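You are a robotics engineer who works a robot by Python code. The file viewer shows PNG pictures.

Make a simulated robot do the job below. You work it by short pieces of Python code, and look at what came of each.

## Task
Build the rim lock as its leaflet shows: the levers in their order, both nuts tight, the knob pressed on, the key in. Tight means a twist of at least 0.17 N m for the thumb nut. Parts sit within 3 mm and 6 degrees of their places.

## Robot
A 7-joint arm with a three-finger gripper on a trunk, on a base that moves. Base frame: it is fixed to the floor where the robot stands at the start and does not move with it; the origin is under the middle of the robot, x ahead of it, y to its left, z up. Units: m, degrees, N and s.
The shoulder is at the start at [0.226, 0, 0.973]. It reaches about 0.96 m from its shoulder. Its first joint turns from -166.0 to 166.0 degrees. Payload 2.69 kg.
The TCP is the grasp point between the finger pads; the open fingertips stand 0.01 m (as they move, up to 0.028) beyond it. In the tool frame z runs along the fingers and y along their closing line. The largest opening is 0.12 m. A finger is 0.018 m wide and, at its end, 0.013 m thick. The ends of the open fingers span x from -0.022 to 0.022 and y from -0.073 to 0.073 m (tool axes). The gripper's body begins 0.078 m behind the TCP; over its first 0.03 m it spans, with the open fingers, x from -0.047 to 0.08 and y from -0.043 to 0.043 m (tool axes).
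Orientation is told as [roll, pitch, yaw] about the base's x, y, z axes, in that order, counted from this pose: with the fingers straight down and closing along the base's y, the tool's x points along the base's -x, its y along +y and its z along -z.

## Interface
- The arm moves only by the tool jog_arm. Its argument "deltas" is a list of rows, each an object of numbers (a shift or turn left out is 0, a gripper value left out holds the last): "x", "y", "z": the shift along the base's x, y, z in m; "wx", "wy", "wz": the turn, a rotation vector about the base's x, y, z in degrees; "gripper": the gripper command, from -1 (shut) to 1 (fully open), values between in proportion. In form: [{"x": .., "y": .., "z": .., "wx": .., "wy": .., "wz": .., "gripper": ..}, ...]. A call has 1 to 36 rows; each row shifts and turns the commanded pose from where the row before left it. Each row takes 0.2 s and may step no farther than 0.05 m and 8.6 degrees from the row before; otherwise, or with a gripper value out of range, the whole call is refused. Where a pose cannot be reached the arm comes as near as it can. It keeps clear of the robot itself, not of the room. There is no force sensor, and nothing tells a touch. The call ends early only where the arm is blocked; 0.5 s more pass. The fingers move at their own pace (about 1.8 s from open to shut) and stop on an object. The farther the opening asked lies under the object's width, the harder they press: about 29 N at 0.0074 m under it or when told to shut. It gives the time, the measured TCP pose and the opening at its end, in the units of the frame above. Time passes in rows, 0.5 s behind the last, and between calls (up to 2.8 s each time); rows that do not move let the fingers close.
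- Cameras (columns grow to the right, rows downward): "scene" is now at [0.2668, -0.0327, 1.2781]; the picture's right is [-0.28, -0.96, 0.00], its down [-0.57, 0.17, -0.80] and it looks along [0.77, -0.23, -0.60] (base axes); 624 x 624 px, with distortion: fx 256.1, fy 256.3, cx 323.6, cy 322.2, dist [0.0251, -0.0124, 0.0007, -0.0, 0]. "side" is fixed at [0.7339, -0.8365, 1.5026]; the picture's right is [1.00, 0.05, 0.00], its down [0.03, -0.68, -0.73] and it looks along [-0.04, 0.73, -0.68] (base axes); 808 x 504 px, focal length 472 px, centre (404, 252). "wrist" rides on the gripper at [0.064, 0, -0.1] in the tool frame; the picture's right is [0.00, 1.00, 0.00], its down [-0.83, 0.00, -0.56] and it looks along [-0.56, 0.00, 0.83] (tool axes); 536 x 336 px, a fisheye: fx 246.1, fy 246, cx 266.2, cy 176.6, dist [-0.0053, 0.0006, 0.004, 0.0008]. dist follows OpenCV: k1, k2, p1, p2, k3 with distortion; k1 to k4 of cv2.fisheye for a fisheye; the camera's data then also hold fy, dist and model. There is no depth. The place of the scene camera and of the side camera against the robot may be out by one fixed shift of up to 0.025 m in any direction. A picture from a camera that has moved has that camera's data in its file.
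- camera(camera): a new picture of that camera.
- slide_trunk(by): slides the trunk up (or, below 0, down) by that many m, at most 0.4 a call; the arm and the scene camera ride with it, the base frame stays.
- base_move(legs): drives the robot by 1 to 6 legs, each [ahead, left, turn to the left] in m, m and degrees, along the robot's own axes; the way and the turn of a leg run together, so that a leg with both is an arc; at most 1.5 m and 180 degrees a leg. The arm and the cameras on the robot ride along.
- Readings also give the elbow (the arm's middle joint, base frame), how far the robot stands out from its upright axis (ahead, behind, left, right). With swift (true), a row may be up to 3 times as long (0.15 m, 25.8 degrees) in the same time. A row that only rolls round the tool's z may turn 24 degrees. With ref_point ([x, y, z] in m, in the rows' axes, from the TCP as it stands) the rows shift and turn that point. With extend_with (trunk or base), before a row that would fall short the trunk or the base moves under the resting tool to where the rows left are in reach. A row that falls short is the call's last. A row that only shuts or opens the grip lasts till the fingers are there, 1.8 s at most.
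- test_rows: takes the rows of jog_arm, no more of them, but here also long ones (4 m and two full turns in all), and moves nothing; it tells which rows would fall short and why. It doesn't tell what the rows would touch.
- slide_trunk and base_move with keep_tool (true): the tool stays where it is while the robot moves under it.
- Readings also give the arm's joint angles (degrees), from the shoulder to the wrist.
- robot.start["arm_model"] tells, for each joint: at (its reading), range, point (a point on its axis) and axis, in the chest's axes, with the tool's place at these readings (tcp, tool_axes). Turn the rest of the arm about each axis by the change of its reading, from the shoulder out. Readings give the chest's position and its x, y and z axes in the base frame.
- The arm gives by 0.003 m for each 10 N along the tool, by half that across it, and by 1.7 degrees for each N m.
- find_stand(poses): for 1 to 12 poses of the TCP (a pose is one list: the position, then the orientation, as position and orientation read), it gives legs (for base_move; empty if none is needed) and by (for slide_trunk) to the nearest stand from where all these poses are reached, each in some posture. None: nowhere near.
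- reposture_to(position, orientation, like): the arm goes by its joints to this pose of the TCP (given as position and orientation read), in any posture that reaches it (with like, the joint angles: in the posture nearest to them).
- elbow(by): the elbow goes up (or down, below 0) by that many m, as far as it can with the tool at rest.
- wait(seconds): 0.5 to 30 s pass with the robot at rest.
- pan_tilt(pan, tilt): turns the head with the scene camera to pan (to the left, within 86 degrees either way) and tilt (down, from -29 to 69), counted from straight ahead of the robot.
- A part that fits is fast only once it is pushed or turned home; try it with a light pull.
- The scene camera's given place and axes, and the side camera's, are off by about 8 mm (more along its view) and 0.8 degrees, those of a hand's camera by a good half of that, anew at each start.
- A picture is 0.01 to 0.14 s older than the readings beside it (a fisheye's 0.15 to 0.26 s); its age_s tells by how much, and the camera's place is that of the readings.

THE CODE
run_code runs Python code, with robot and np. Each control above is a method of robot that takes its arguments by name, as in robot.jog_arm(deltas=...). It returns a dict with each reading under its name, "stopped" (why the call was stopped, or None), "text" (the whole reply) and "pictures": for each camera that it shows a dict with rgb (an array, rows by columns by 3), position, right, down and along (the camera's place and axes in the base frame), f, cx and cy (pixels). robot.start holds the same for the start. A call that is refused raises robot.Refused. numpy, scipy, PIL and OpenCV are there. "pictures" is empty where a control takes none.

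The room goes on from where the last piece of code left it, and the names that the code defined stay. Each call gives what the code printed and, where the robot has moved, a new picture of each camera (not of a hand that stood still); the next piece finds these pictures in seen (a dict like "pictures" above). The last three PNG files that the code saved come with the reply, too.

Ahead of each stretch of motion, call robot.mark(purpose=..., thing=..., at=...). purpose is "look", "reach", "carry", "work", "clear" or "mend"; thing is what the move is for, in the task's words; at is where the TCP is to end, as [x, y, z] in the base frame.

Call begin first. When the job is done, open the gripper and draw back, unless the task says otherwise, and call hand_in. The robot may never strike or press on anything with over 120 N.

Request:
begin()

```text
The code runs in /workdir/runs/start0.
clock: 0.0
position: [0.3858, -0.2871, 1.046]
orientation: [0.1, 0.0, 0.0]
gripper_width: 0.1202
joint angles: [-4.4, 112.6, 52.0, 114.1, 51.3, 111.2, 55.0]
elbow: [0.5499, -0.003, 1.1332]
trunk travel left (down, up): [-0.55, 0.063]
robot x, y, heading: [-0.0016, 0.0026, -0.2]
stands out: [0.628, 0.306, 0.306, 0.368]
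chest position: [0.1261, 0.0003, 0.9725]
chest axes: [[1.0, 0.0, 0.0], [0.0, 1.0, 0.0], [0.0, 0.0, 1.0]]
head pan, tilt: [-16.5, 36.7]
at 0 s; pictures: scene, wrist, side
```

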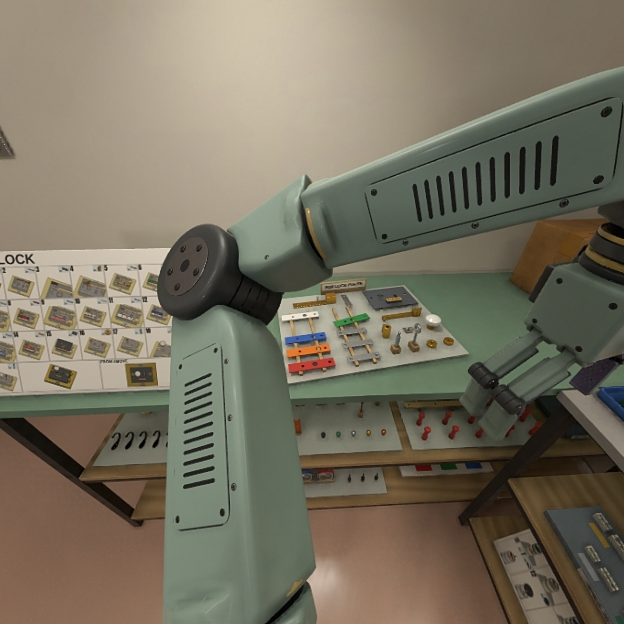

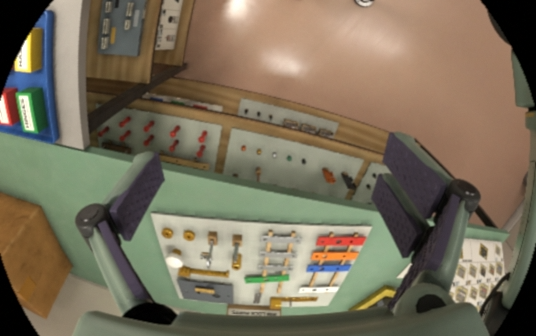

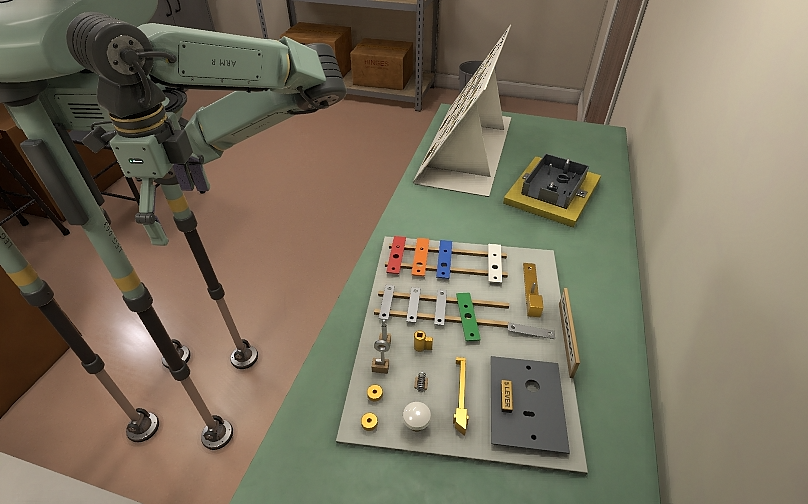

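```python
from PIL import Image
import cv2, json
print(robot.start.keys())
for k,v in robot.start.items():
    if k not in ('pictures',): print(k, v)
for c,p in robot.start['pictures'].items():
    print(c, {k:v for k,v in p.items() if k!='rgb'})
def crop(rgb, box, s, name):
    im=Image.fromarray(rgb).crop(box); im=im.resize((int(im.width*s),int(im.height*s)),Image.LANCZOS); im.save(name); return im
P=robot.start['pictures']
crop(P['scene']['rgb'],(0,240,200,400),6,'a.png')
crop(P['side']['rgb'],(320,220,610,490),4,'b.png')
crop(P['side']['rgb'],(490,130,620,240),8,'c.png')
```

```text
dict_keys(['stopped', 'text', 'clock', 'position', 'orientation', 'gripper_width', 'joint angles', 'elbow', 'trunk travel left (down, up)', 'robot x, y, heading', 'stands out', 'chest position', 'chest axes', 'head pan, tilt', 'pictures', 'arm_model'])
stopped None
text clock: 0.0
position: [0.3858, -0.2871, 1.046]
orientation: [0.1, 0.0, 0.0]
gripper_width: 0.1202
joint angles: [-4.4, 112.6, 52.0, 114.1, 51.3, 111.2, 55.0]
elbow: [0.5499, -0.003, 1.1332]
trunk travel left (down, up): [-0.55, 0.063]
robot x, y, heading: [-0.0016, 0.0026, -0.2]
stands out: [0.628, 0.306, 0.306, 0.368]
chest position: [0.1261, 0.0003, 0.9725]
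chest axes: [[1.0, 0.0, 0.0], [0.0, 1.0, 0.0], [0.0, 0.0, 1.0]]
head pan, tilt: [-16.5, 36.7]
clock 0.0
position [0.3858, -0.2871, 1.046]
orientation [0.1, 0.0, 0.0]
gripper_width 0.1202
joint angles [-4.4, 112.6, 52.0, 114.1, 51.3, 111.2, 55.0]
elbow [0.5499, -0.003, 1.1332]
trunk travel left (down, up) [-0.55, 0.063]
robot x, y, heading [-0.0016, 0.0026, -0.2]
stands out [0.628, 0.306, 0.306, 0.368]
chest position [0.1261, 0.0003, 0.9725]
chest axes [[1.0, 0.0, 0.0], [0.0, 1.0, 0.0], [0.0, 0.0, 1.0]]
head pan, tilt [-16.5, 36.7]
arm_model {'at': [-4.44, 112.58, 51.98, 114.09, 51.29, 111.22, 54.97], 'range': [[-164.0, 164.0], [-66.0, 124.0], [-147.0, 147.0], [2.0, 147.0], [-164.0, 164.0], [-115.0, 115.0], [-172.0, 172.0]], 'point': [[0.1, 0.0, 0.1], [0.1, 0.0, 0.0], [0.1994, 0.0077, 0.0415], [0.4252, -0.0026, 0.1583], [0.3907, -0.0998, 0.2206], [0.2597, -0.2865, 0.3093], [0.2596, -0.2866, 0.2393]], 'axis': [[0.0, 0.0, -1.0], [0.0775, -0.997, 0.0], [0.9206, 0.0715, 0.384], [0.3493, -0.5906, -0.7274], [-0.5353, -0.763, 0.3624], [0.8186, -0.5744, -0.0002], [-0.0004, -0.0002, -1.0]], 'slides': [False, False, False, False, False, False, False], 'tcp': [0.2596, -0.2866, 0.0739], 'tool_axes': [[-1.0, 0.0005, 0.0004], [0.0005, 1.0, -0.0002], [-0.0004, -0.0002, -1.0]]}
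scene {'position': array([ 0.2668, -0.0327,  1.2781]), 'right': array([-0.2834, -0.959 ,  0.    ]), 'down': array([-0.5727,  0.1693, -0.8021]), 'along': array([ 0.7692, -0.2273, -0.5972]), 'f': 256.1, 'cx': 323.6, 'cy': 322.2, 'fy': 256.3, 'dist': array([ 0.0251, -0.0124,  0.0007, -0.    ,  0.    ]), 'model': 'radial', 'age_s': 0.041}
wrist {'position': array([ 0.3213, -0.2871,  1.1474]), 'right': array([-0.0036,  1.    , -0.002 ]), 'down': array([0.831 , 0.0041, 0.5564]), 'along': array([ 5.563e-01,  3.000e-04, -8.310e-01]), 'f': 246.1, 'cx': 266.2, 'cy': 176.6, 'fy': 246.0, 'dist': array([-0.0053,  0.0006,  0.004 ,  0.0008]), 'model': 'fisheye', 'age_s': 0.167}
side {'position': array([ 0.7339, -0.8365,  1.5026]), 'right': array([0.9988, 0.0481, 0.    ]), 'down': array([ 0.0328, -0.681 , -0.7315]), 'along': array([-0.0352,  0.7307, -0.6818]), 'f': 471.5, 'cx': 404.0, 'cy': 252.0, 'age_s': 0.022}
at 0 s; pictures: a.png, b.png, c.png
```

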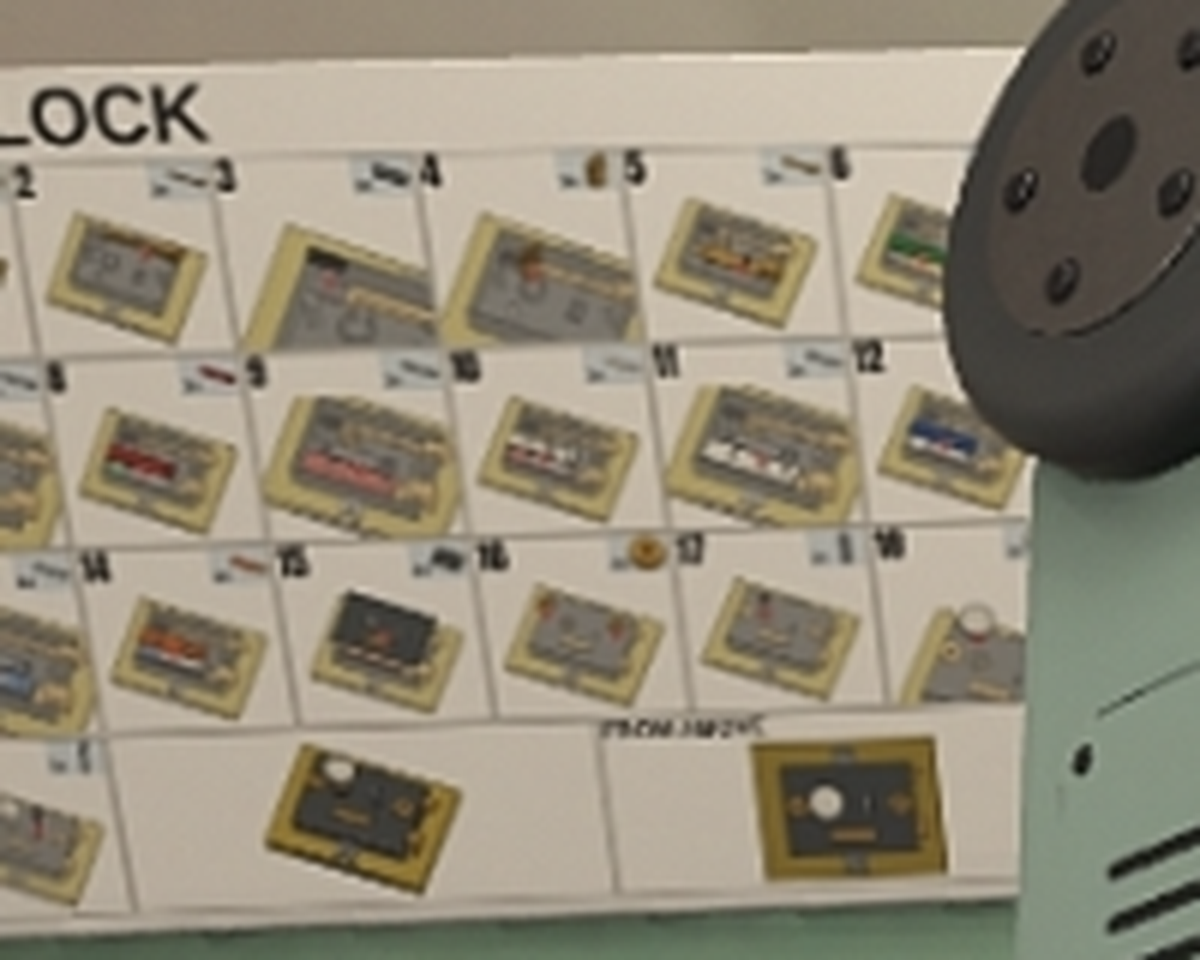

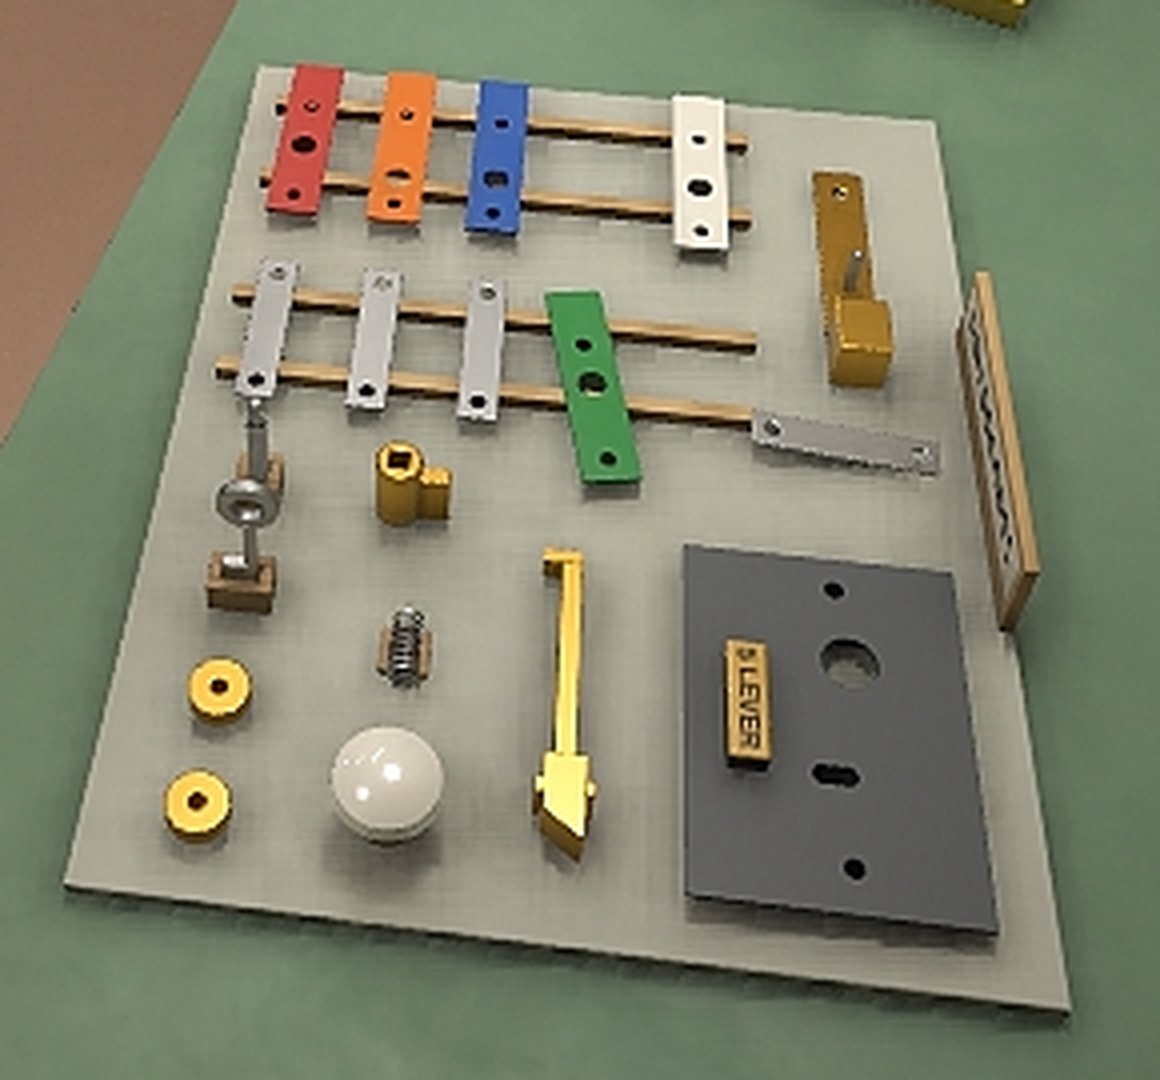

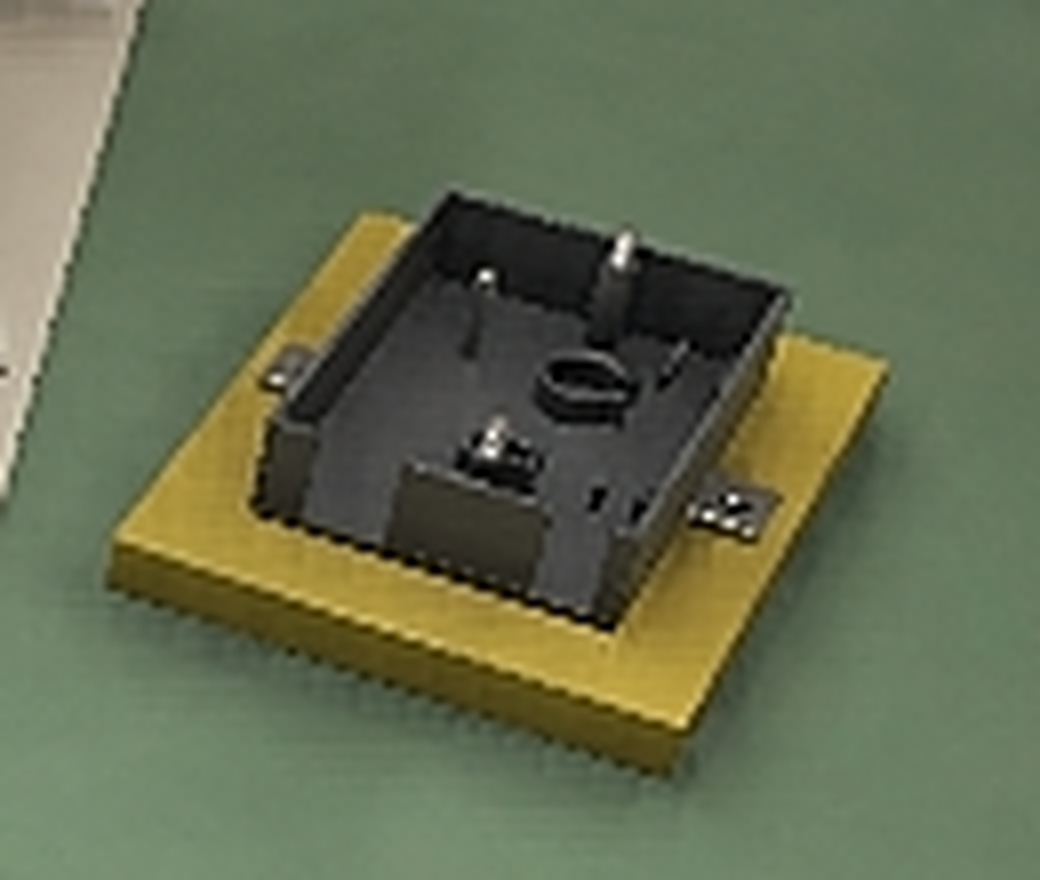

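```python
import time, pickle, os
from scipy.spatial.transform import Rotation as Rot
np.set_printoptions(precision=4, suppress=True, linewidth=160)
def camR(p): return np.stack([p['right'],p['down'],p['along']],1).astype(float)  # cols: cam axes in base
def Kof(p): return np.array([[p['f'],0,p['cx']],[0,p.get('fy',p['f']),p['cy']],[0,0,1.]])
def proj(p,X):
    X=np.atleast_2d(np.array(X,float)); c=(X-p['position'])@camR(p)
    m=p.get('model')
    if m=='fisheye':
        r=np.hypot(c[:,0],c[:,1]); th=np.arctan2(r,c[:,2]); k=p['dist']
        td=th*(1+k[0]*th**2+k[1]*th**4+k[2]*th**6+k[3]*th**8); s=td/np.maximum(r,1e-12)
        return np.stack([p['f']*c[:,0]*s+p['cx'],p['fy']*c[:,1]*s+p['cy']],1)
    x=c[:,0]/c[:,2]; y=c[:,1]/c[:,2]
    if m=='radial':
        k1,k2,p1,p2,k3=p['dist']; r2=x*x+y*y; f=1+k1*r2+k2*r2**2+k3*r2**3
        x,y=x*f+2*p1*x*y+p2*(r2+2*x*x), y*f+p1*(r2+2*y*y)+2*p2*x*y
    return np.stack([p['f']*x+p['cx'],p.get('fy',p['f'])*y+p['cy']],1)
def ray(p,uv):
    uv=np.atleast_2d(np.array(uv,float)); m=p.get('model')
    x=(uv[:,0]-p['cx'])/p['f']; y=(uv[:,1]-p['cy'])/p.get('fy',p['f'])
    if m=='fisheye':
        td=np.hypot(x,y); th=td.copy(); k=p['dist']
        for i in range(20): th=td/(1+k[0]*th**2+k[1]*th**4+k[2]*th**6+k[3]*th**8)
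        s=np.sin(th)/np.maximum(td,1e-12); d=np.stack([x*s,y*s,np.cos(th)],1)
    else:
        if m=='radial':
            u=cv2.undistortPoints(uv.reshape(-1,1,2),Kof(p),np.array(p['dist'],float)).reshape(-1,2); x,y=u[:,0],u[:,1]
        d=np.stack([x,y,np.ones_like(x)],1); d/=np.linalg.norm(d,axis=1,keepdims=True)
    return d@camR(p).T
def onz(p,uv,z):
    d=ray(p,uv); t=(z-p['position'][2])/d[:,2]; return p['position']+d*t[:,None]
def tri(obs):
    A=np.zeros((3,3)); b=np.zeros(3)
    for p,uv in obs:
        d=ray(p,uv)[0]; M=np.eye(3)-np.outer(d,d); A+=M; b+=M@p['position']
    X=np.linalg.solve(A,b); return X,[float(np.linalg.norm(proj(p,X)[0]-uv)) for p,uv in obs]
S0=robot.start['pictures']
robot.mark(purpose='look',thing='leaflet',at=list(robot.start['position']))
r=robot.pan_tilt(pan=24,tilt=38)
print(r['text']); print(r['pictures'].keys())
```

```text
clock: 1.5
position: [0.3859, -0.2871, 1.046]
orientation: [0.1, 0.0, 0.0]
gripper_width: 0.1202
joint angles: [-4.4, 112.6, 52.0, 114.1, 51.3, 111.2, 55.0]
elbow: [0.5499, -0.003, 1.1332]
trunk travel left (down, up): [-0.55, 0.063]
robot x, y, heading: [-0.0016, 0.0026, -0.2]
stands out: [0.628, 0.306, 0.306, 0.368]
chest position: [0.1261, 0.0003, 0.9725]
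chest axes: [[1.0, 0.0, 0.0], [0.0, 1.0, 0.0], [0.0, 0.0, 1.0]]
head pan, tilt: [24.1, 38.0]
dict_keys([])
at 1 s; pictures: scene, wrist, side
```

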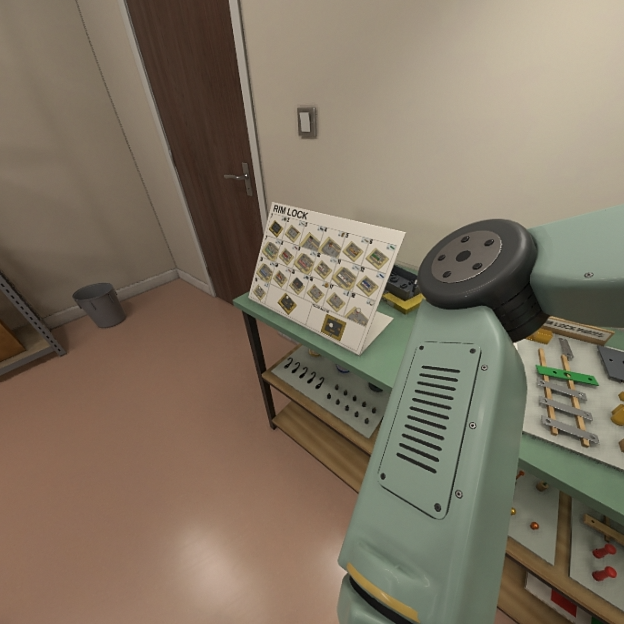

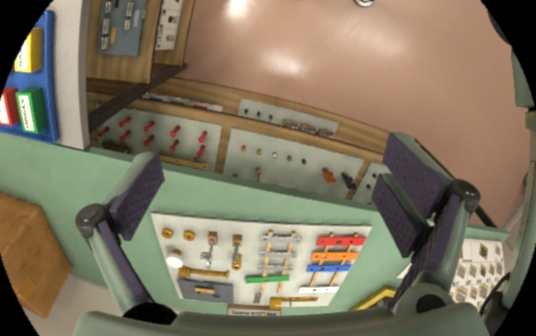

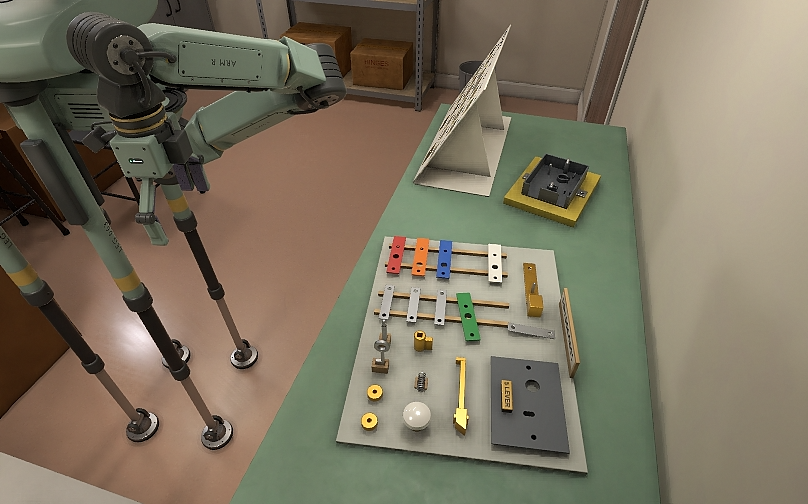

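```python
S1={k:dict(v) for k,v in seen.items()}
print({k:v for k,v in S1['scene'].items() if k!='rgb'})
crop(S1['scene']['rgb'],(240,190,430,365),6,'a.png')
crop(S0['scene']['rgb'],(270,265,480,395),6,'b.png')
crop(S0['wrist']['rgb'],(140,200,400,330),5,'c.png')
# tray corners
for name,o in dict(nr=[(S0['scene'],(468.5,353)),(S0['side'],(336.5,441.5)),(S0['wrist'],(152,214))]).items():
    print(name,tri(o), tri(o[:2]))
```

```text
{'position': array([0.2604, 0.0466, 1.2755]), 'right': array([ 0.4076, -0.9132,  0.    ]), 'down': array([-0.5619, -0.2508, -0.7883]), 'along': array([ 0.7198,  0.3213, -0.6153]), 'f': 256.1, 'cx': 323.6, 'cy': 322.2, 'fy': 256.3, 'dist': array([ 0.0251, -0.0124,  0.0007, -0.    ,  0.    ]), 'model': 'radial', 'age_s': 0.044}
nr (array([ 0.6225, -0.5173,  0.823 ]), [1.7864551297046671, 4.681273125737293, 4.816246902989975]) (array([ 0.6205, -0.5225,  0.8239]), [0.7502576764037947, 1.1927704533842216])
at 1 s; pictures: a.png, b.png, c.png
```

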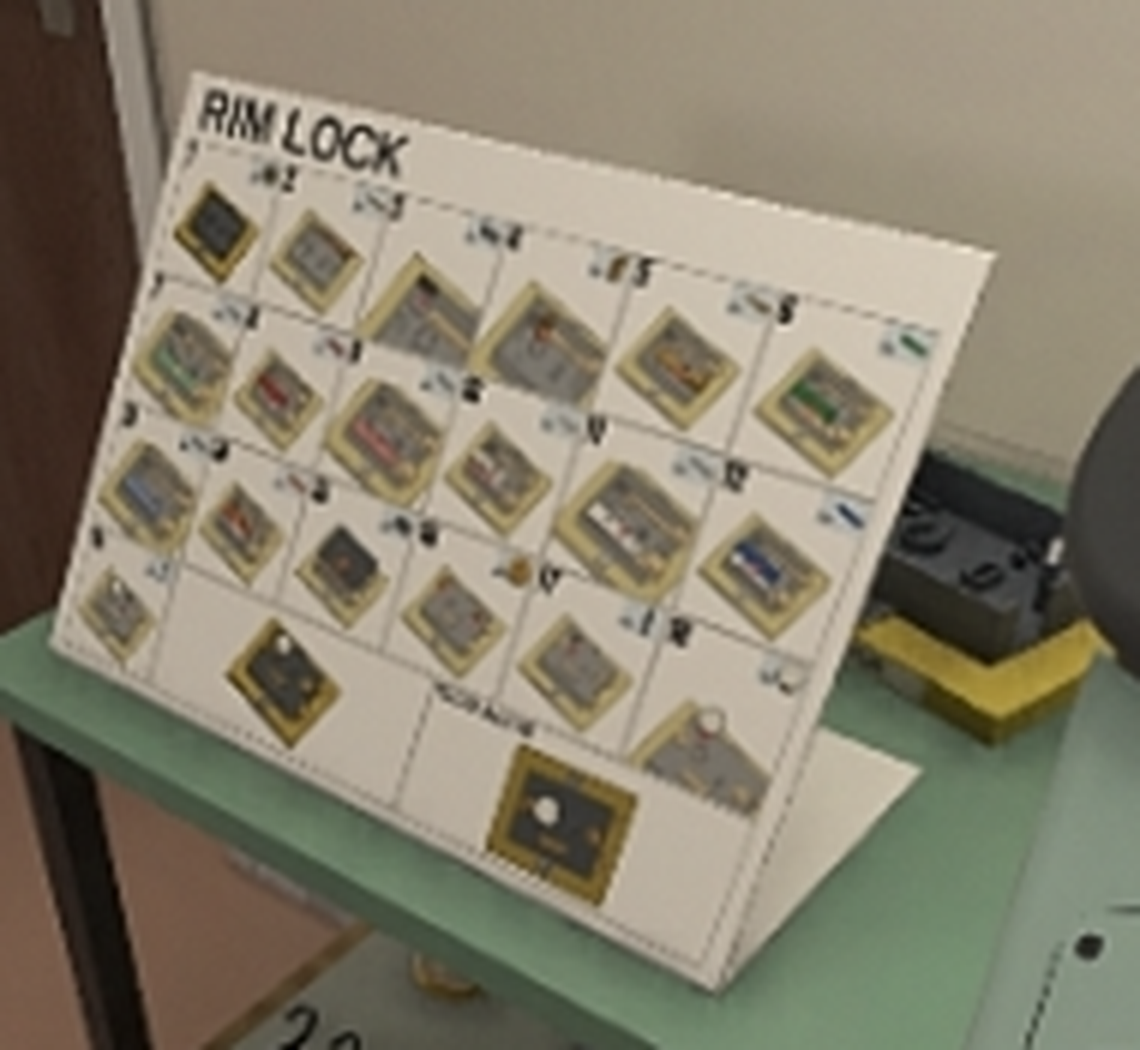

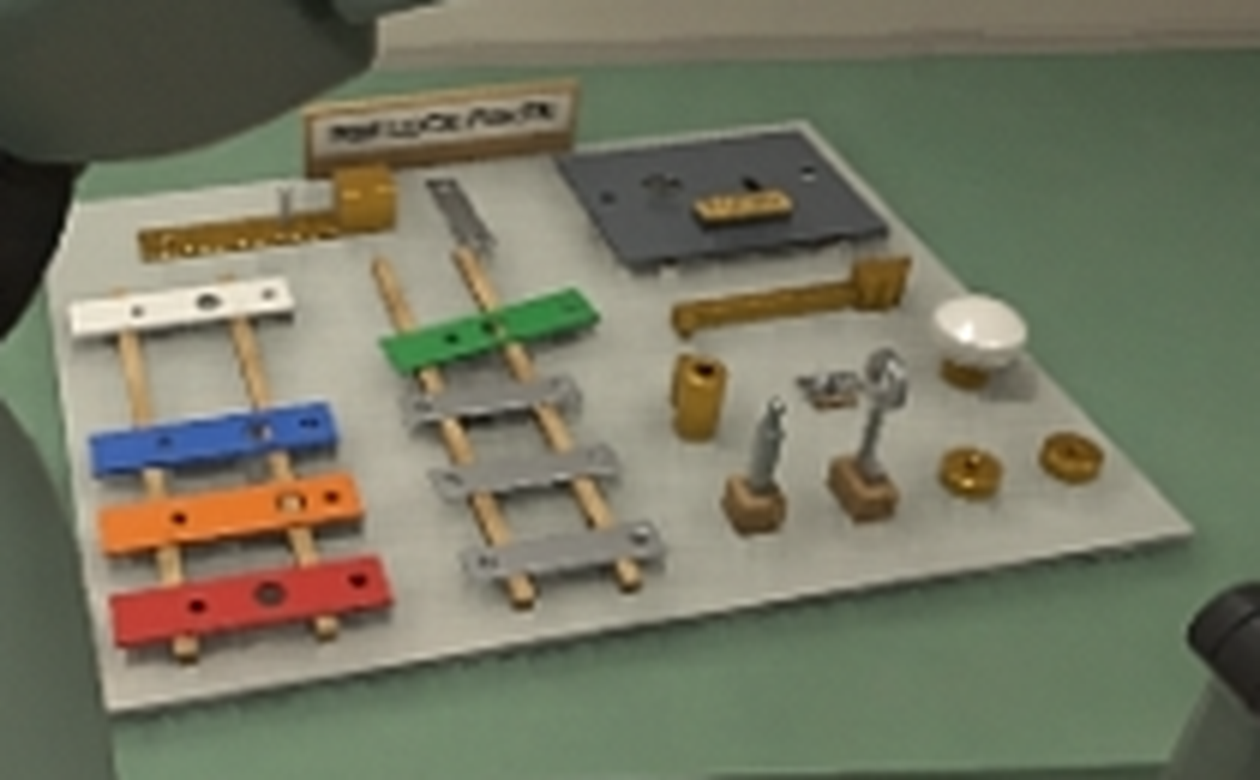

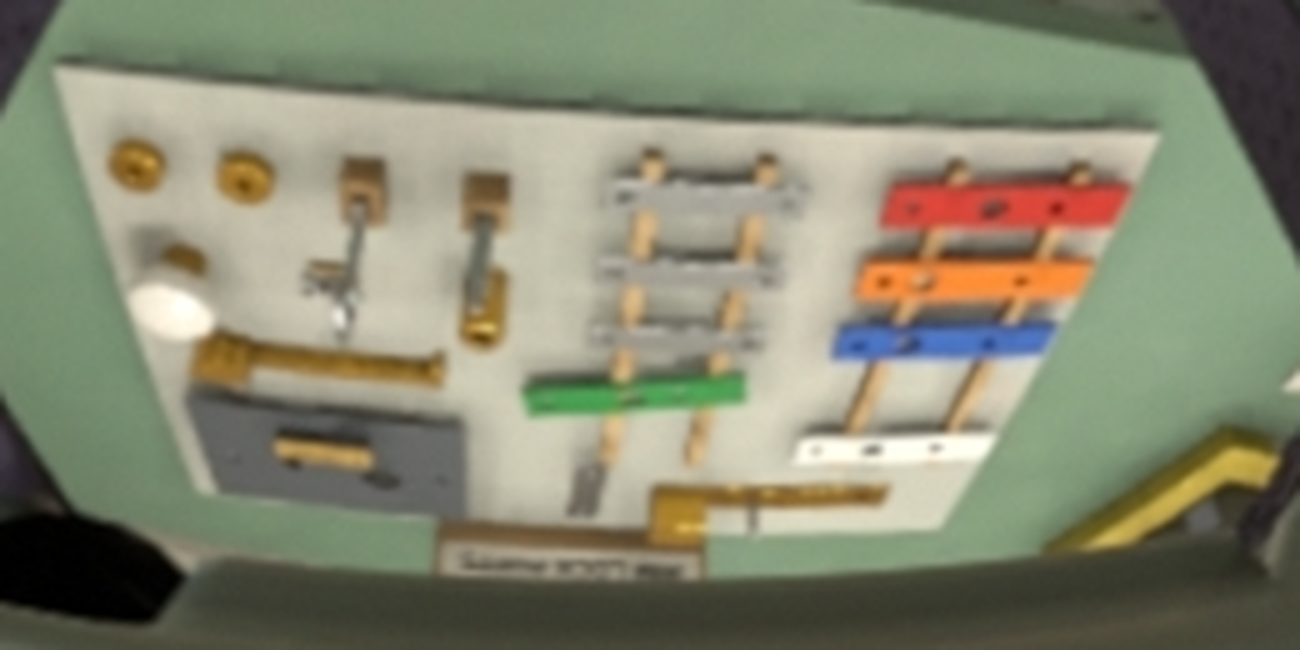

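```python
sd=S0['side']; sc0=S0['scene']; sc1=S1['scene']
def c2(box,s): return lambda x,y:(box[0]+(x+0.5)/s-0.5, box[1]+(y+0.5)/s-0.5)
fs=c2((320,220),4); f0=c2((270,265),6); f1=c2((240,190),6); fc=c2((490,130),8); fw=c2((140,200),5)
pairs={'tray nr':(fs(66,885),f0(1193,530),fw(55,65)),'tray nl':(fs(260,66),f0(107,712),fw(1160,132)),'tray fr':(fs(1070,1010),f0(805,121),fw(200,493)),
'red big':(fs(304,144),f0(269,594),fw(992,209)),'white big':(fs(700,187),f0(207,301),fw(873,449)),'green big':(fs(593,382),f0(489,327),fw(628,398)),
'nut1':(fs(219,686),f0(970,466),fw(244,183)),'nut2':(fs(197,801),f0(1072,450),fw(135,169)),'follower':(fs(399,459),f0(703,369),fw(481,333)),
'cover hole':(fs(854,868),f0(808,175),fw(234,456)),'cover hole2':(fs(834,590),f0(608,198),None),'pin top':(fs(858,254),f0(286,190),fw(754,533))}
for k,(a,b,c) in pairs.items():
    print(k,tri([(sd,a),(sc0,b)]), tri([(sd,a),(S0['wrist'],c)]) if c else '')
print('leaflet tl',tri([(sc1,f1(193,72)),(sd,(510,25))]))
print('leaflet bl',tri([(sc1,f1(48,645)),(sd,(447,110))]))
print('leaflet br',tri([(sc1,f1(712,992)),(sd,(414,181))]))
print('leaflet base far r',tri([(sc1,f1(922,770)),(sd,(490,195))]))
print('leaflet tr',tri([(sc1,f1(997,255)),(sd,(497,52))]))
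print('jig corner',tri([(sc1,f1(997,712)),(sd,fc(113,545))]))
for n,uv in dict(j1=fc(113,545),j2=fc(685,735),j3=fc(888,365),j4=fc(365,215)).items(): print(n,onz(sd,uv,0.84))
for uv in [(231,503),(441,104),(626,127),(659,503)]: print('table',onz(sd,uv,0.82))
```

```text
tray nr (array([ 0.6201, -0.5218,  0.8246]), [1.3228554079717232, 0.8345669864318841]) (array([ 0.6216, -0.5163,  0.8198]), [4.0771853481333125, 2.8944075722386566])
tray nl (array([ 0.654 , -0.0623,  0.8254]), [0.15884077632350468, 0.16072453489144206]) (array([ 0.6539, -0.0745,  0.8304]), [2.1507235004933785, 2.2555634300087304])
tray fr (array([ 0.9792, -0.5497,  0.8278]), [2.1381887901958105, 0.8274936688054264]) (array([ 0.9818, -0.5457,  0.8158]), [0.9780361814513496, 0.45584822195209407])
red big (array([ 0.6833, -0.1337,  0.8366]), [0.3781529471328717, 0.32492924294597064]) (array([ 0.6822, -0.1431,  0.8402]), [1.7461426919195127, 1.7611536864645398])
white big (array([ 0.8841, -0.1554,  0.8377]), [0.8244383476746303, 0.5526169728175967]) (array([ 0.8817, -0.1599,  0.8333]), [2.511098623970923, 1.8968771565986853])
green big (array([ 0.8246, -0.2828,  0.8367]), [1.089551488692852, 0.6740405985535242]) (array([ 0.822 , -0.2861,  0.8338]), [1.7291099841531525, 1.318863998711507])
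nut1 (array([ 0.6699, -0.4447,  0.8372]), [1.2469703498252038, 0.789058034749751]) (array([ 0.6699, -0.4409,  0.8333]), [2.0895197851891436, 1.6393365787373257])
nut2 (array([ 0.6663, -0.4933,  0.8377]), [1.296761766916264, 0.7827603406418561]) (array([ 0.6667, -0.4882,  0.8319]), [2.7595033367687574, 1.9968517579762959])
follower (array([ 0.7377, -0.3487,  0.8608]), [1.1007200418771894, 0.7010862361165341]) (array([ 0.736 , -0.3473,  0.8557]), [0.434561232179493, 0.3573576815733784])
cover hole (array([ 0.9082, -0.5071,  0.8377]), [1.5017574009654064, 0.6547310584242045]) (array([ 0.9097, -0.5027,  0.8266]), [0.47139789614598476, 0.25287376316458665])
cover hole2 (array([ 0.9175, -0.3889,  0.8377]), [1.1252155858195654, 0.5591876491377991]) 
pin top (array([ 0.9503, -0.2143,  0.8542]), [0.6332432143015673, 0.37300546394166395]) (array([ 0.9488, -0.2164,  0.8473]), [2.8764207783015125, 1.9376988598580784])
leaflet tl (array([0.9551, 0.5264, 1.0842]), [0.5983209544652524, 0.662080078225027])
leaflet bl (array([0.8036, 0.5579, 0.8232]), [1.4959279533363252, 1.5979390046169004])
leaflet br (array([0.7098, 0.1535, 0.8215]), [1.1118161928564503, 1.094470906079307])
leaflet base far r (array([0.8973, 0.106 , 0.8205]), [0.4961130761123405, 0.6173798545320319])
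leaflet tr (array([0.8636, 0.1242, 1.1175]), [18.188799635595537, 20.244946117420096])
jig corner (array([0.9271, 0.0777, 0.8391]), [0.9930727300489811, 1.2638262157])
j1 [[0.9248 0.072  0.84  ]]
j2 [[ 1.0737 -0.009   0.84  ]]
j3 [[1.1765 0.1783 0.84  ]]
j4 [[1.0271 0.259  0.84  ]]
table [[ 0.4891 -0.6131  0.82  ]]
table [[0.7835 0.5949 0.82  ]]
table [[1.3305 0.4701 0.82  ]]
table [[ 1.0668 -0.5853  0.82  ]]
at 1 s; pictures: none, as the robot has not moved
```

```python
for uv in [(245,355),(217,433),(142,426),(175,355)]: print('wheel',onz(sd,uv,0.05))
print('grey table corner',tri([(sc0,(557,392)),(S0['wrist'],(86,149))]))
for uv in [(557,392),(623,456)]: print(onz(sc0,uv,0.8))
for uv in [(0,453),(140,503)]: print(onz(sd,uv,0.8))
AM=robot.start['arm_model']
Q0=np.array(AM['at']); PT=np.array(AM['point']); AX=np.array(AM['axis']); AX/=np.linalg.norm(AX,axis=1,keepdims=True); RG=np.array(AM['range'])
T0=np.array(AM['tcp']); R0=np.array(AM['tool_axes']).T
def fk(q):
    R=np.eye(3); t=np.zeros(3); pts=[]; axs=[]
    for i in range(7):
        pts.append(R@PT[i]+t); axs.append(R@AX[i])
        Ri=Rot.from_rotvec(AX[i]*np.radians(q[i]-Q0[i])).as_matrix()
        t=t+R@(PT[i]-Ri@PT[i]); R=R@Ri
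    return R@T0+t, R@R0, np.array(pts), np.array(axs)
RD=np.diag([-1.,1,-1])
def Rof(rpy): return Rot.from_euler('xyz',rpy,degrees=True).as_matrix()@RD
def rpyof(R): return Rot.from_matrix(R@RD).as_euler('xyz',degrees=True)
print(fk(Q0)[0], fk(np.zeros(7)))
for i in range(3):
    r=robot.camera(camera='wrist'); print(r.keys(), r['pictures']['wrist']['position'], r.get('clock'))
print(r['text'])
```

```text
wheel [[0.1042 0.1399 0.05  ]]
wheel [[ 0.102  -0.1571  0.05  ]]
wheel [[-0.1484 -0.1456  0.05  ]]
wheel [[-0.1518  0.1276  0.05  ]]
grey table corner (array([ 0.4538, -0.5645,  0.8673]), [2.4687829497837277, 2.82339404546634])
[[ 0.479  -0.6476  0.8   ]]
[[ 0.3354 -0.6241  0.8   ]]
[[ 0.1138 -0.5542  0.8   ]]
[[ 0.3555 -0.6127  0.8   ]]
[ 0.2596 -0.2866  0.0739] (array([ 0.0999, -0.0001, -0.9553]), array([[-1.    ,  0.    ,  0.0001],
       [ 0.    ,  1.    , -0.0001],
       [-0.0001, -0.0001, -1.    ]]), array([[ 0.1   ,  0.    ,  0.1   ],
       [ 0.1   ,  0.    ,  0.    ],
       [ 0.1   , -0.    , -0.108 ],
       [ 0.1353, -0.    , -0.36  ],
       [ 0.1   , -0.0001, -0.4752],
       [ 0.0999, -0.0001, -0.7199],
       [ 0.0998, -0.0001, -0.7899]]), array([[ 0.    ,  0.    , -1.    ],
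       [ 0.0001, -1.    ,  0.    ],
       [ 0.    , -0.0001, -1.    ],
       [ 0.0001, -1.    ,  0.    ],
       [ 0.    , -0.0001, -1.    ],
       [-0.    , -1.    ,  0.0001],
       [ 0.0001, -0.0001, -1.    ]]))
dict_keys(['stopped', 'text', 'taken', 'pictures']) [ 0.3213 -0.2871  1.1474] None
dict_keys(['stopped', 'text', 'taken', 'pictures']) [ 0.3213 -0.2871  1.1474] None
dict_keys(['stopped', 'text', 'taken', 'pictures']) [ 0.3213 -0.2871  1.1474] None
taken
at 1 s; pictures: none, as the robot has not moved
```

```python
LOG=[]
def show(r):
    print({k:r.get(k) for k in ['stopped','clock','position','orientation','gripper_width','joint angles','elbow','robot x, y, heading','chest position']})
robot.mark(purpose='look',thing='leaflet',at=[0.32,0.03,0.9])
r=robot.base_move(legs=[[0.085,0.665,-62]]); show(r)
r=robot.pan_tilt(pan=48,tilt=62); print(r['head pan, tilt'])
```

```text
{'stopped': None, 'clock': 6.8, 'position': [0.3159, 0.0147, 1.0468], 'orientation': [-0.2, 0.0, -62.3], 'gripper_width': 0.1202, 'joint angles': [-4.4, 112.6, 52.0, 114.1, 51.3, 111.2, 55.0], 'elbow': [0.6431, -0.0005, 1.1323], 'robot x, y, heading': [0.3904, 0.4882, -62.1], 'chest position': [0.4494, 0.3766, 0.9729]}
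[48.0, 62.0]
at 8 s; pictures: scene, wrist, side
```

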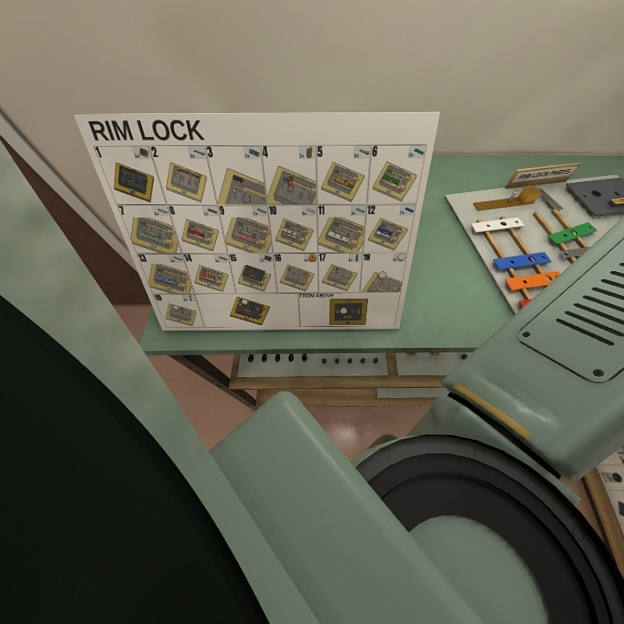

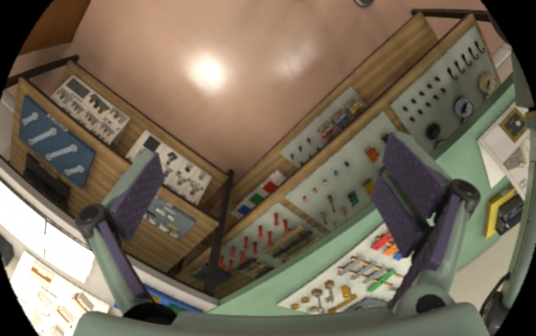

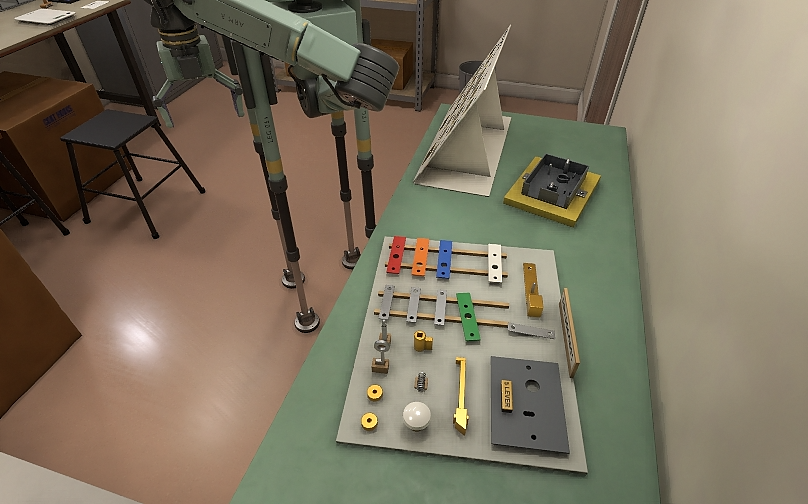

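```python
S2={k:dict(v) for k,v in seen.items()}
def avg(cam,n=6):
    acc=[];
    for i in range(n):
        p=robot.camera(camera=cam)['pictures'][cam]; acc.append(p['rgb'].astype(np.float32))
    q=dict(p); q['rgb']=np.clip(np.mean(acc,0),0,255).round().astype(np.uint8); q['sd']=float(np.std(acc,0).mean()); return q
L1=avg('scene'); print(L1['sd'],L1['position'])
crop(L1['rgb'],(90,140,265,255),8,'a.png')
crop(L1['rgb'],(255,140,430,255),8,'b.png')
crop(L1['rgb'],(135,245,415,335),5,'c.png')
```

```text
0.6730778217315674 [0.5417 0.3315 1.234 ]
at 8 s; pictures: a.png, b.png, c.png
```

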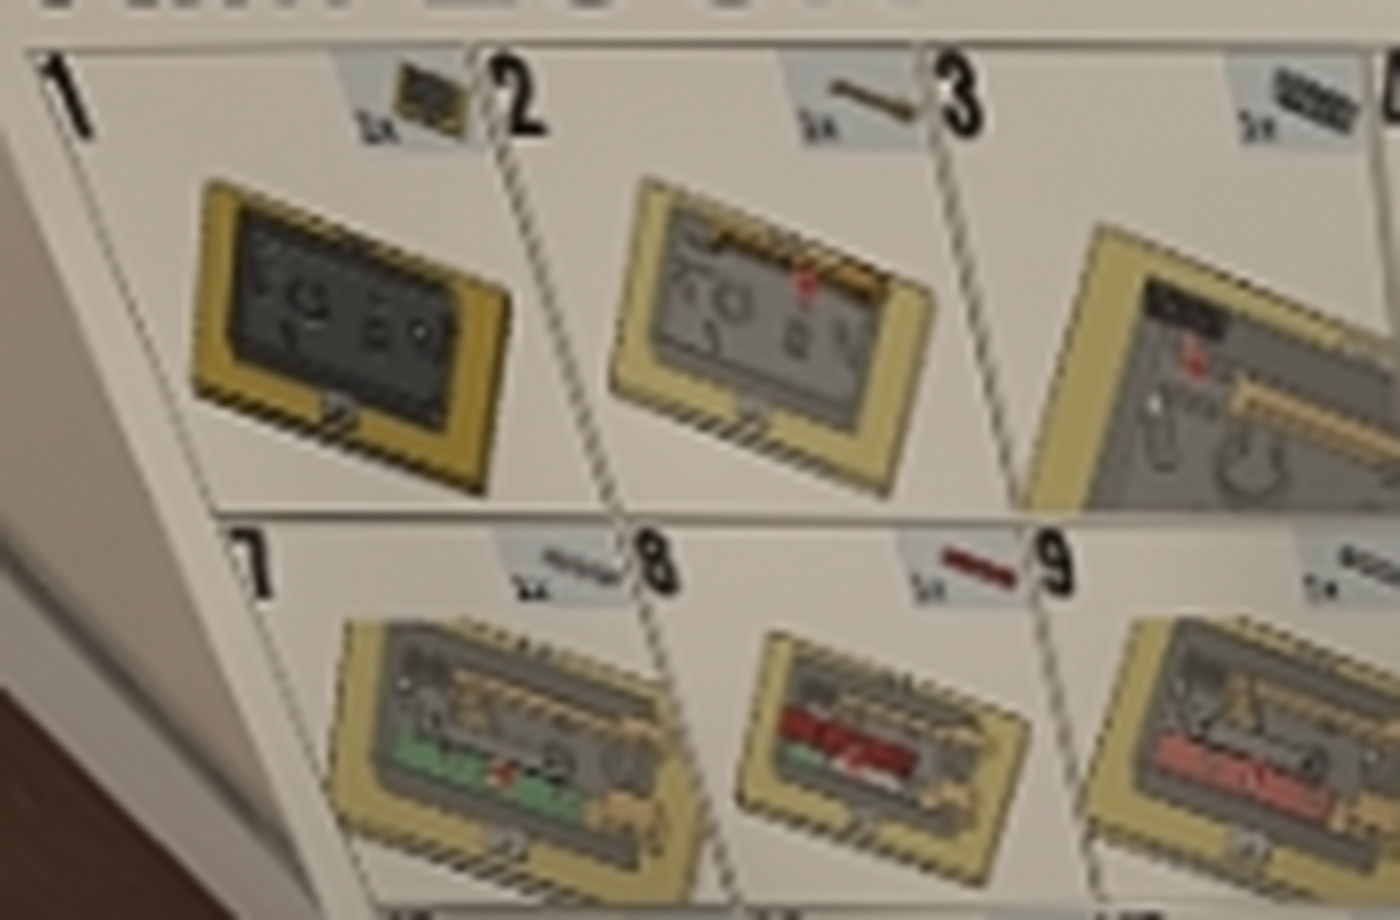

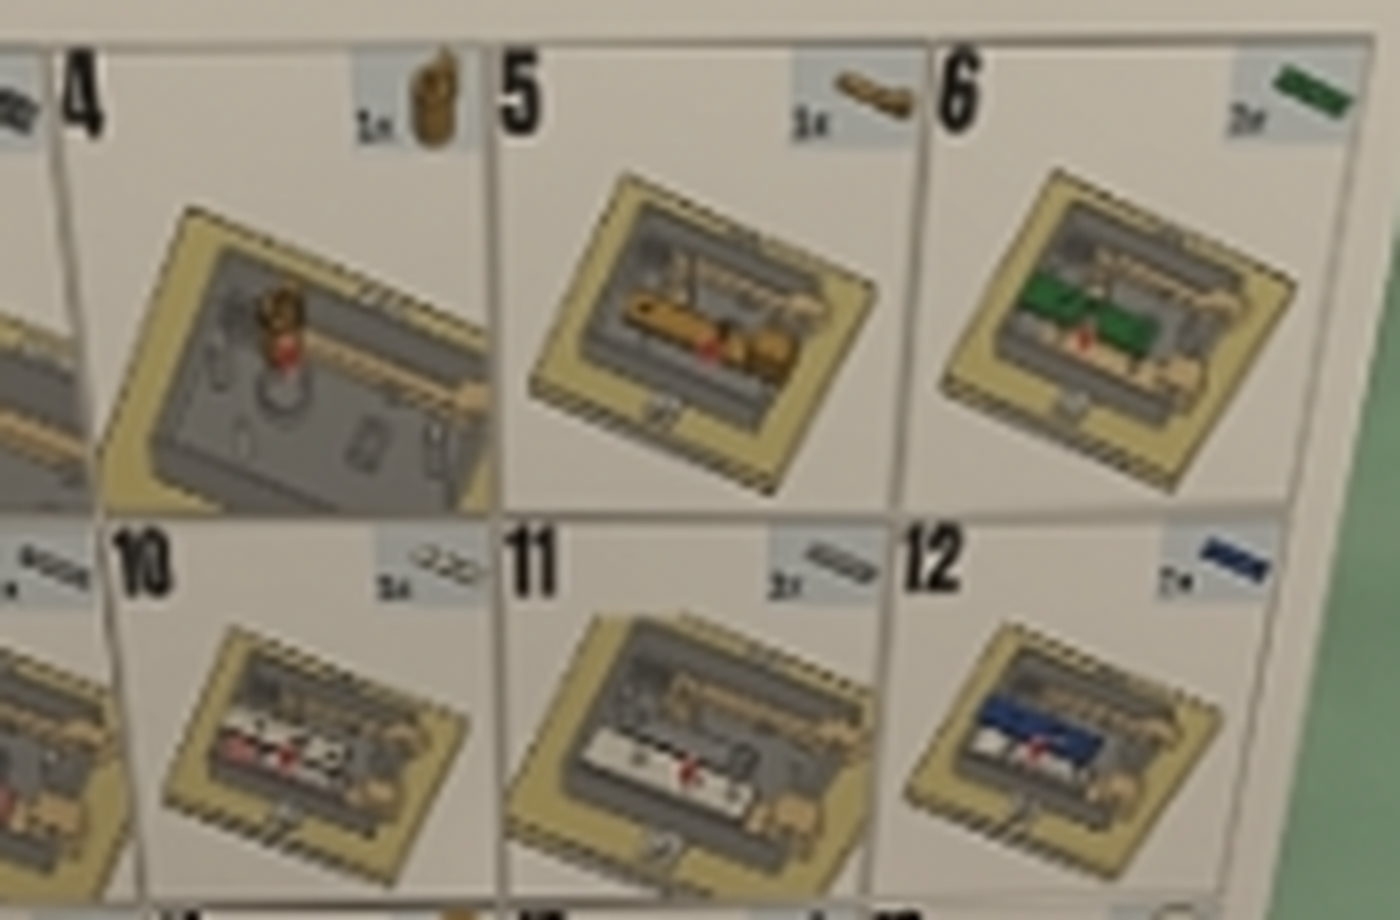

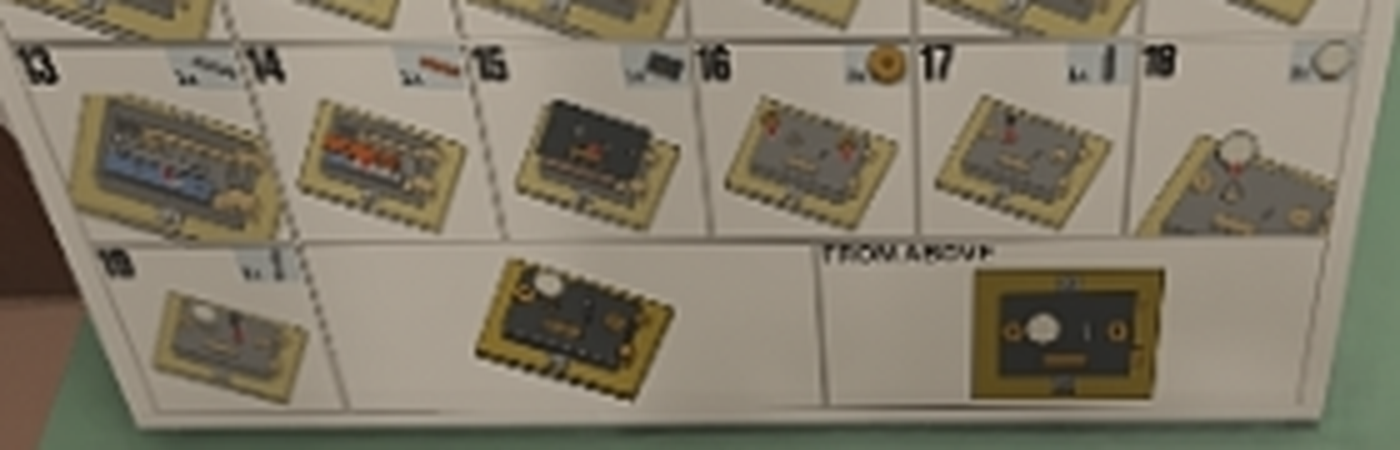

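```python
from scipy.optimize import least_squares
def Rz(a): return Rot.from_euler('z',a,degrees=True).as_matrix()
def swivel(pts):
    s=pts[1]; w=pts[5]; e=pts[3]; a=(w-s)/np.linalg.norm(w-s); up=np.array([0,0,1.])-a*a[2]; up/=np.linalg.norm(up); left=np.cross(up,a)
    d=e-s; return np.degrees(np.arctan2(d@left,d@up))
def ik(pos,R,chest,head,sw,q0=None):
    Rc=Rz(head); p=Rc.T@(np.array(pos)-chest); Rt=Rc.T@R
    def f(q):
        t,Rq,pts,_=fk(q); return np.r_[(t-p)*100,Rot.from_matrix(Rq@Rt.T).as_rotvec()*20,(swivel(pts)-sw)*0.01]
    best=None
    for g in ([q0] if q0 is not None else [[20,110,-60,90,-50,90,j] for j in (-120,0,120)]):
        s=least_squares(f,np.clip(g,RG[:,0]+.1,RG[:,1]-.1),bounds=(RG[:,0],RG[:,1]),max_nfev=100)
        if best is None or s.cost<best.cost: best=s
    t,Rq,pts,_=fk(best.x); return best.x,np.linalg.norm(t-p),swivel(pts),pts@Rc.T+chest
def segd(a,b,c,d):
    A=np.linspace(a,b,30); B=np.linspace(c,d,30); return np.linalg.norm(A[:,None]-B[None],axis=2).min()
LTR=np.array([0.864,0.12,1.084]); LBR=np.array([0.71,0.153,0.82]); LTL=np.array([0.955,0.526,1.084])
for zc in (0.973,0.92):
  chest=np.array([0.385,-0.06,zc]); print('chest',chest)
  for n,pos,yaw in [('spring',(1.11,0.15,0.87),66),('spring hi',(1.11,0.15,0.93),66),('lever',(1.01,0.15,0.88),66),('lever-',(1.01,0.15,0.88),-114),('lever hi',(1.01,0.15,0.95),66),('red',(0.683,-0.125,0.86),86),('red-',(0.683,-0.125,0.86),-94),('orange',(0.73,-0.13,0.86),86),('sp1',(0.675,-0.27,0.86),86),('nut',(0.666,-0.49,0.86),86),('cover',(0.87,-0.44,0.87),86),('latch',(0.81,-0.46,0.86),86)]:
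    q,e,s,pts=ik(pos,Rof([0,0,yaw]),chest,0,-55)
    cl=min(segd(pts[i],pts[j],a,b) for i,j in((1,3),(3,5)) for a,b in((LTR,LBR),(LTR,LTL)))
    print(n,q.round(0),round(e,4),round(s),pts[3].round(2),round(cl,3))
```

```text
chest [ 0.385 -0.06   0.973]
spring [   6.  116. -117.   54.  -54.   85.  155.] 0.0 -55 [ 0.82 -0.06  1.11] 0.124
spring hi [   4.  119. -116.   48.  -52.   92.  152.] 0.0 -55 [ 0.81 -0.05  1.13] 0.126
lever [  19.  124. -108.   84.  -54.   79.  170.] 0.0 -55 [ 0.78 -0.13  1.16] 0.106
lever- [  19.  124. -108.   84.  -54.   79.  -10.] 0.0 -55 [ 0.78 -0.13  1.16] 0.105
lever hi [ 20. 124. -99.  78. -55.  89. 169.] 0.0 -61 [ 0.78 -0.13  1.17] 0.134
red [107. 124. -67. 147. -49.  75. 135.] 0.0153 -60 [ 0.43 -0.35  1.19] 0.295
red- [107. 124. -67. 147. -49.  75. -45.] 0.0153 -60 [ 0.43 -0.35  1.19] 0.295
orange [102. 124. -70. 145. -55.  73. 138.] 0.0 -60 [ 0.46 -0.35  1.18] 0.282
sp1 [129. 124. -75. 141. -57.  73. 105.] 0.0 -60 [ 0.33 -0.31  1.18] 0.343
nut [123. 124. -97. 108. -59.  75.  72.] 0.0 -58 [ 0.35 -0.33  1.17] 0.343
cover [  89.  124. -105.   91.  -55.   77.   86.] 0.0 -55 [ 0.52 -0.36  1.17] 0.343
latch [ 100.  124. -103.   97.  -57.   75.   83.] 0.0 -56 [ 0.47 -0.36  1.17] 0.343
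chest [ 0.385 -0.06   0.92 ]
spring [   4.  118. -116.   49.  -52.   91.  152.] 0.0 -55 [ 0.81 -0.05  1.08] 0.113
spring hi [  -0.  120. -117.   38.  -51.   99.  148.] 0.0 -55 [ 0.8  -0.03  1.09] 0.101
lever [  20.  124. -101.   80.  -55.   87.  169.] 0.0 -59 [ 0.78 -0.13  1.12] 0.099
lever- [  20.  124. -101.   80.  -55.   87.  -11.] 0.0 -59 [ 0.78 -0.13  1.12] 0.099
lever hi [ 18. 124. -93.  72. -57.  97. 169.] 0.0 -66 [ 0.78 -0.12  1.12] 0.121
red [115. 124. -52. 147. -42.  79. 133.] 0.0 -59 [ 0.39 -0.33  1.14] 0.3
red- [115. 124. -52. 147. -42.  79. -47.] 0.0 -59 [ 0.39 -0.33  1.14] 0.3
orange [104. 124. -61. 141. -47.  80. 135.] 0.0 -62 [ 0.44 -0.35  1.14] 0.282
sp1 [132. 124. -66. 136. -50.  80. 103.] 0.0 -63 [ 0.32 -0.3   1.13] 0.326
nut [125. 124. -89. 104. -57.  83.  72.] 0.0 -62 [ 0.34 -0.33  1.12] 0.326
cover [ 91. 124. -98.  87. -55.  85.  86.] 0.0 -60 [ 0.52 -0.36  1.12] 0.326
latch [101. 124. -96.  94. -56.  83.  83.] 0.0 -61 [ 0.46 -0.36  1.12] 0.326
at 8 s; pictures: none, as the robot has not moved
```

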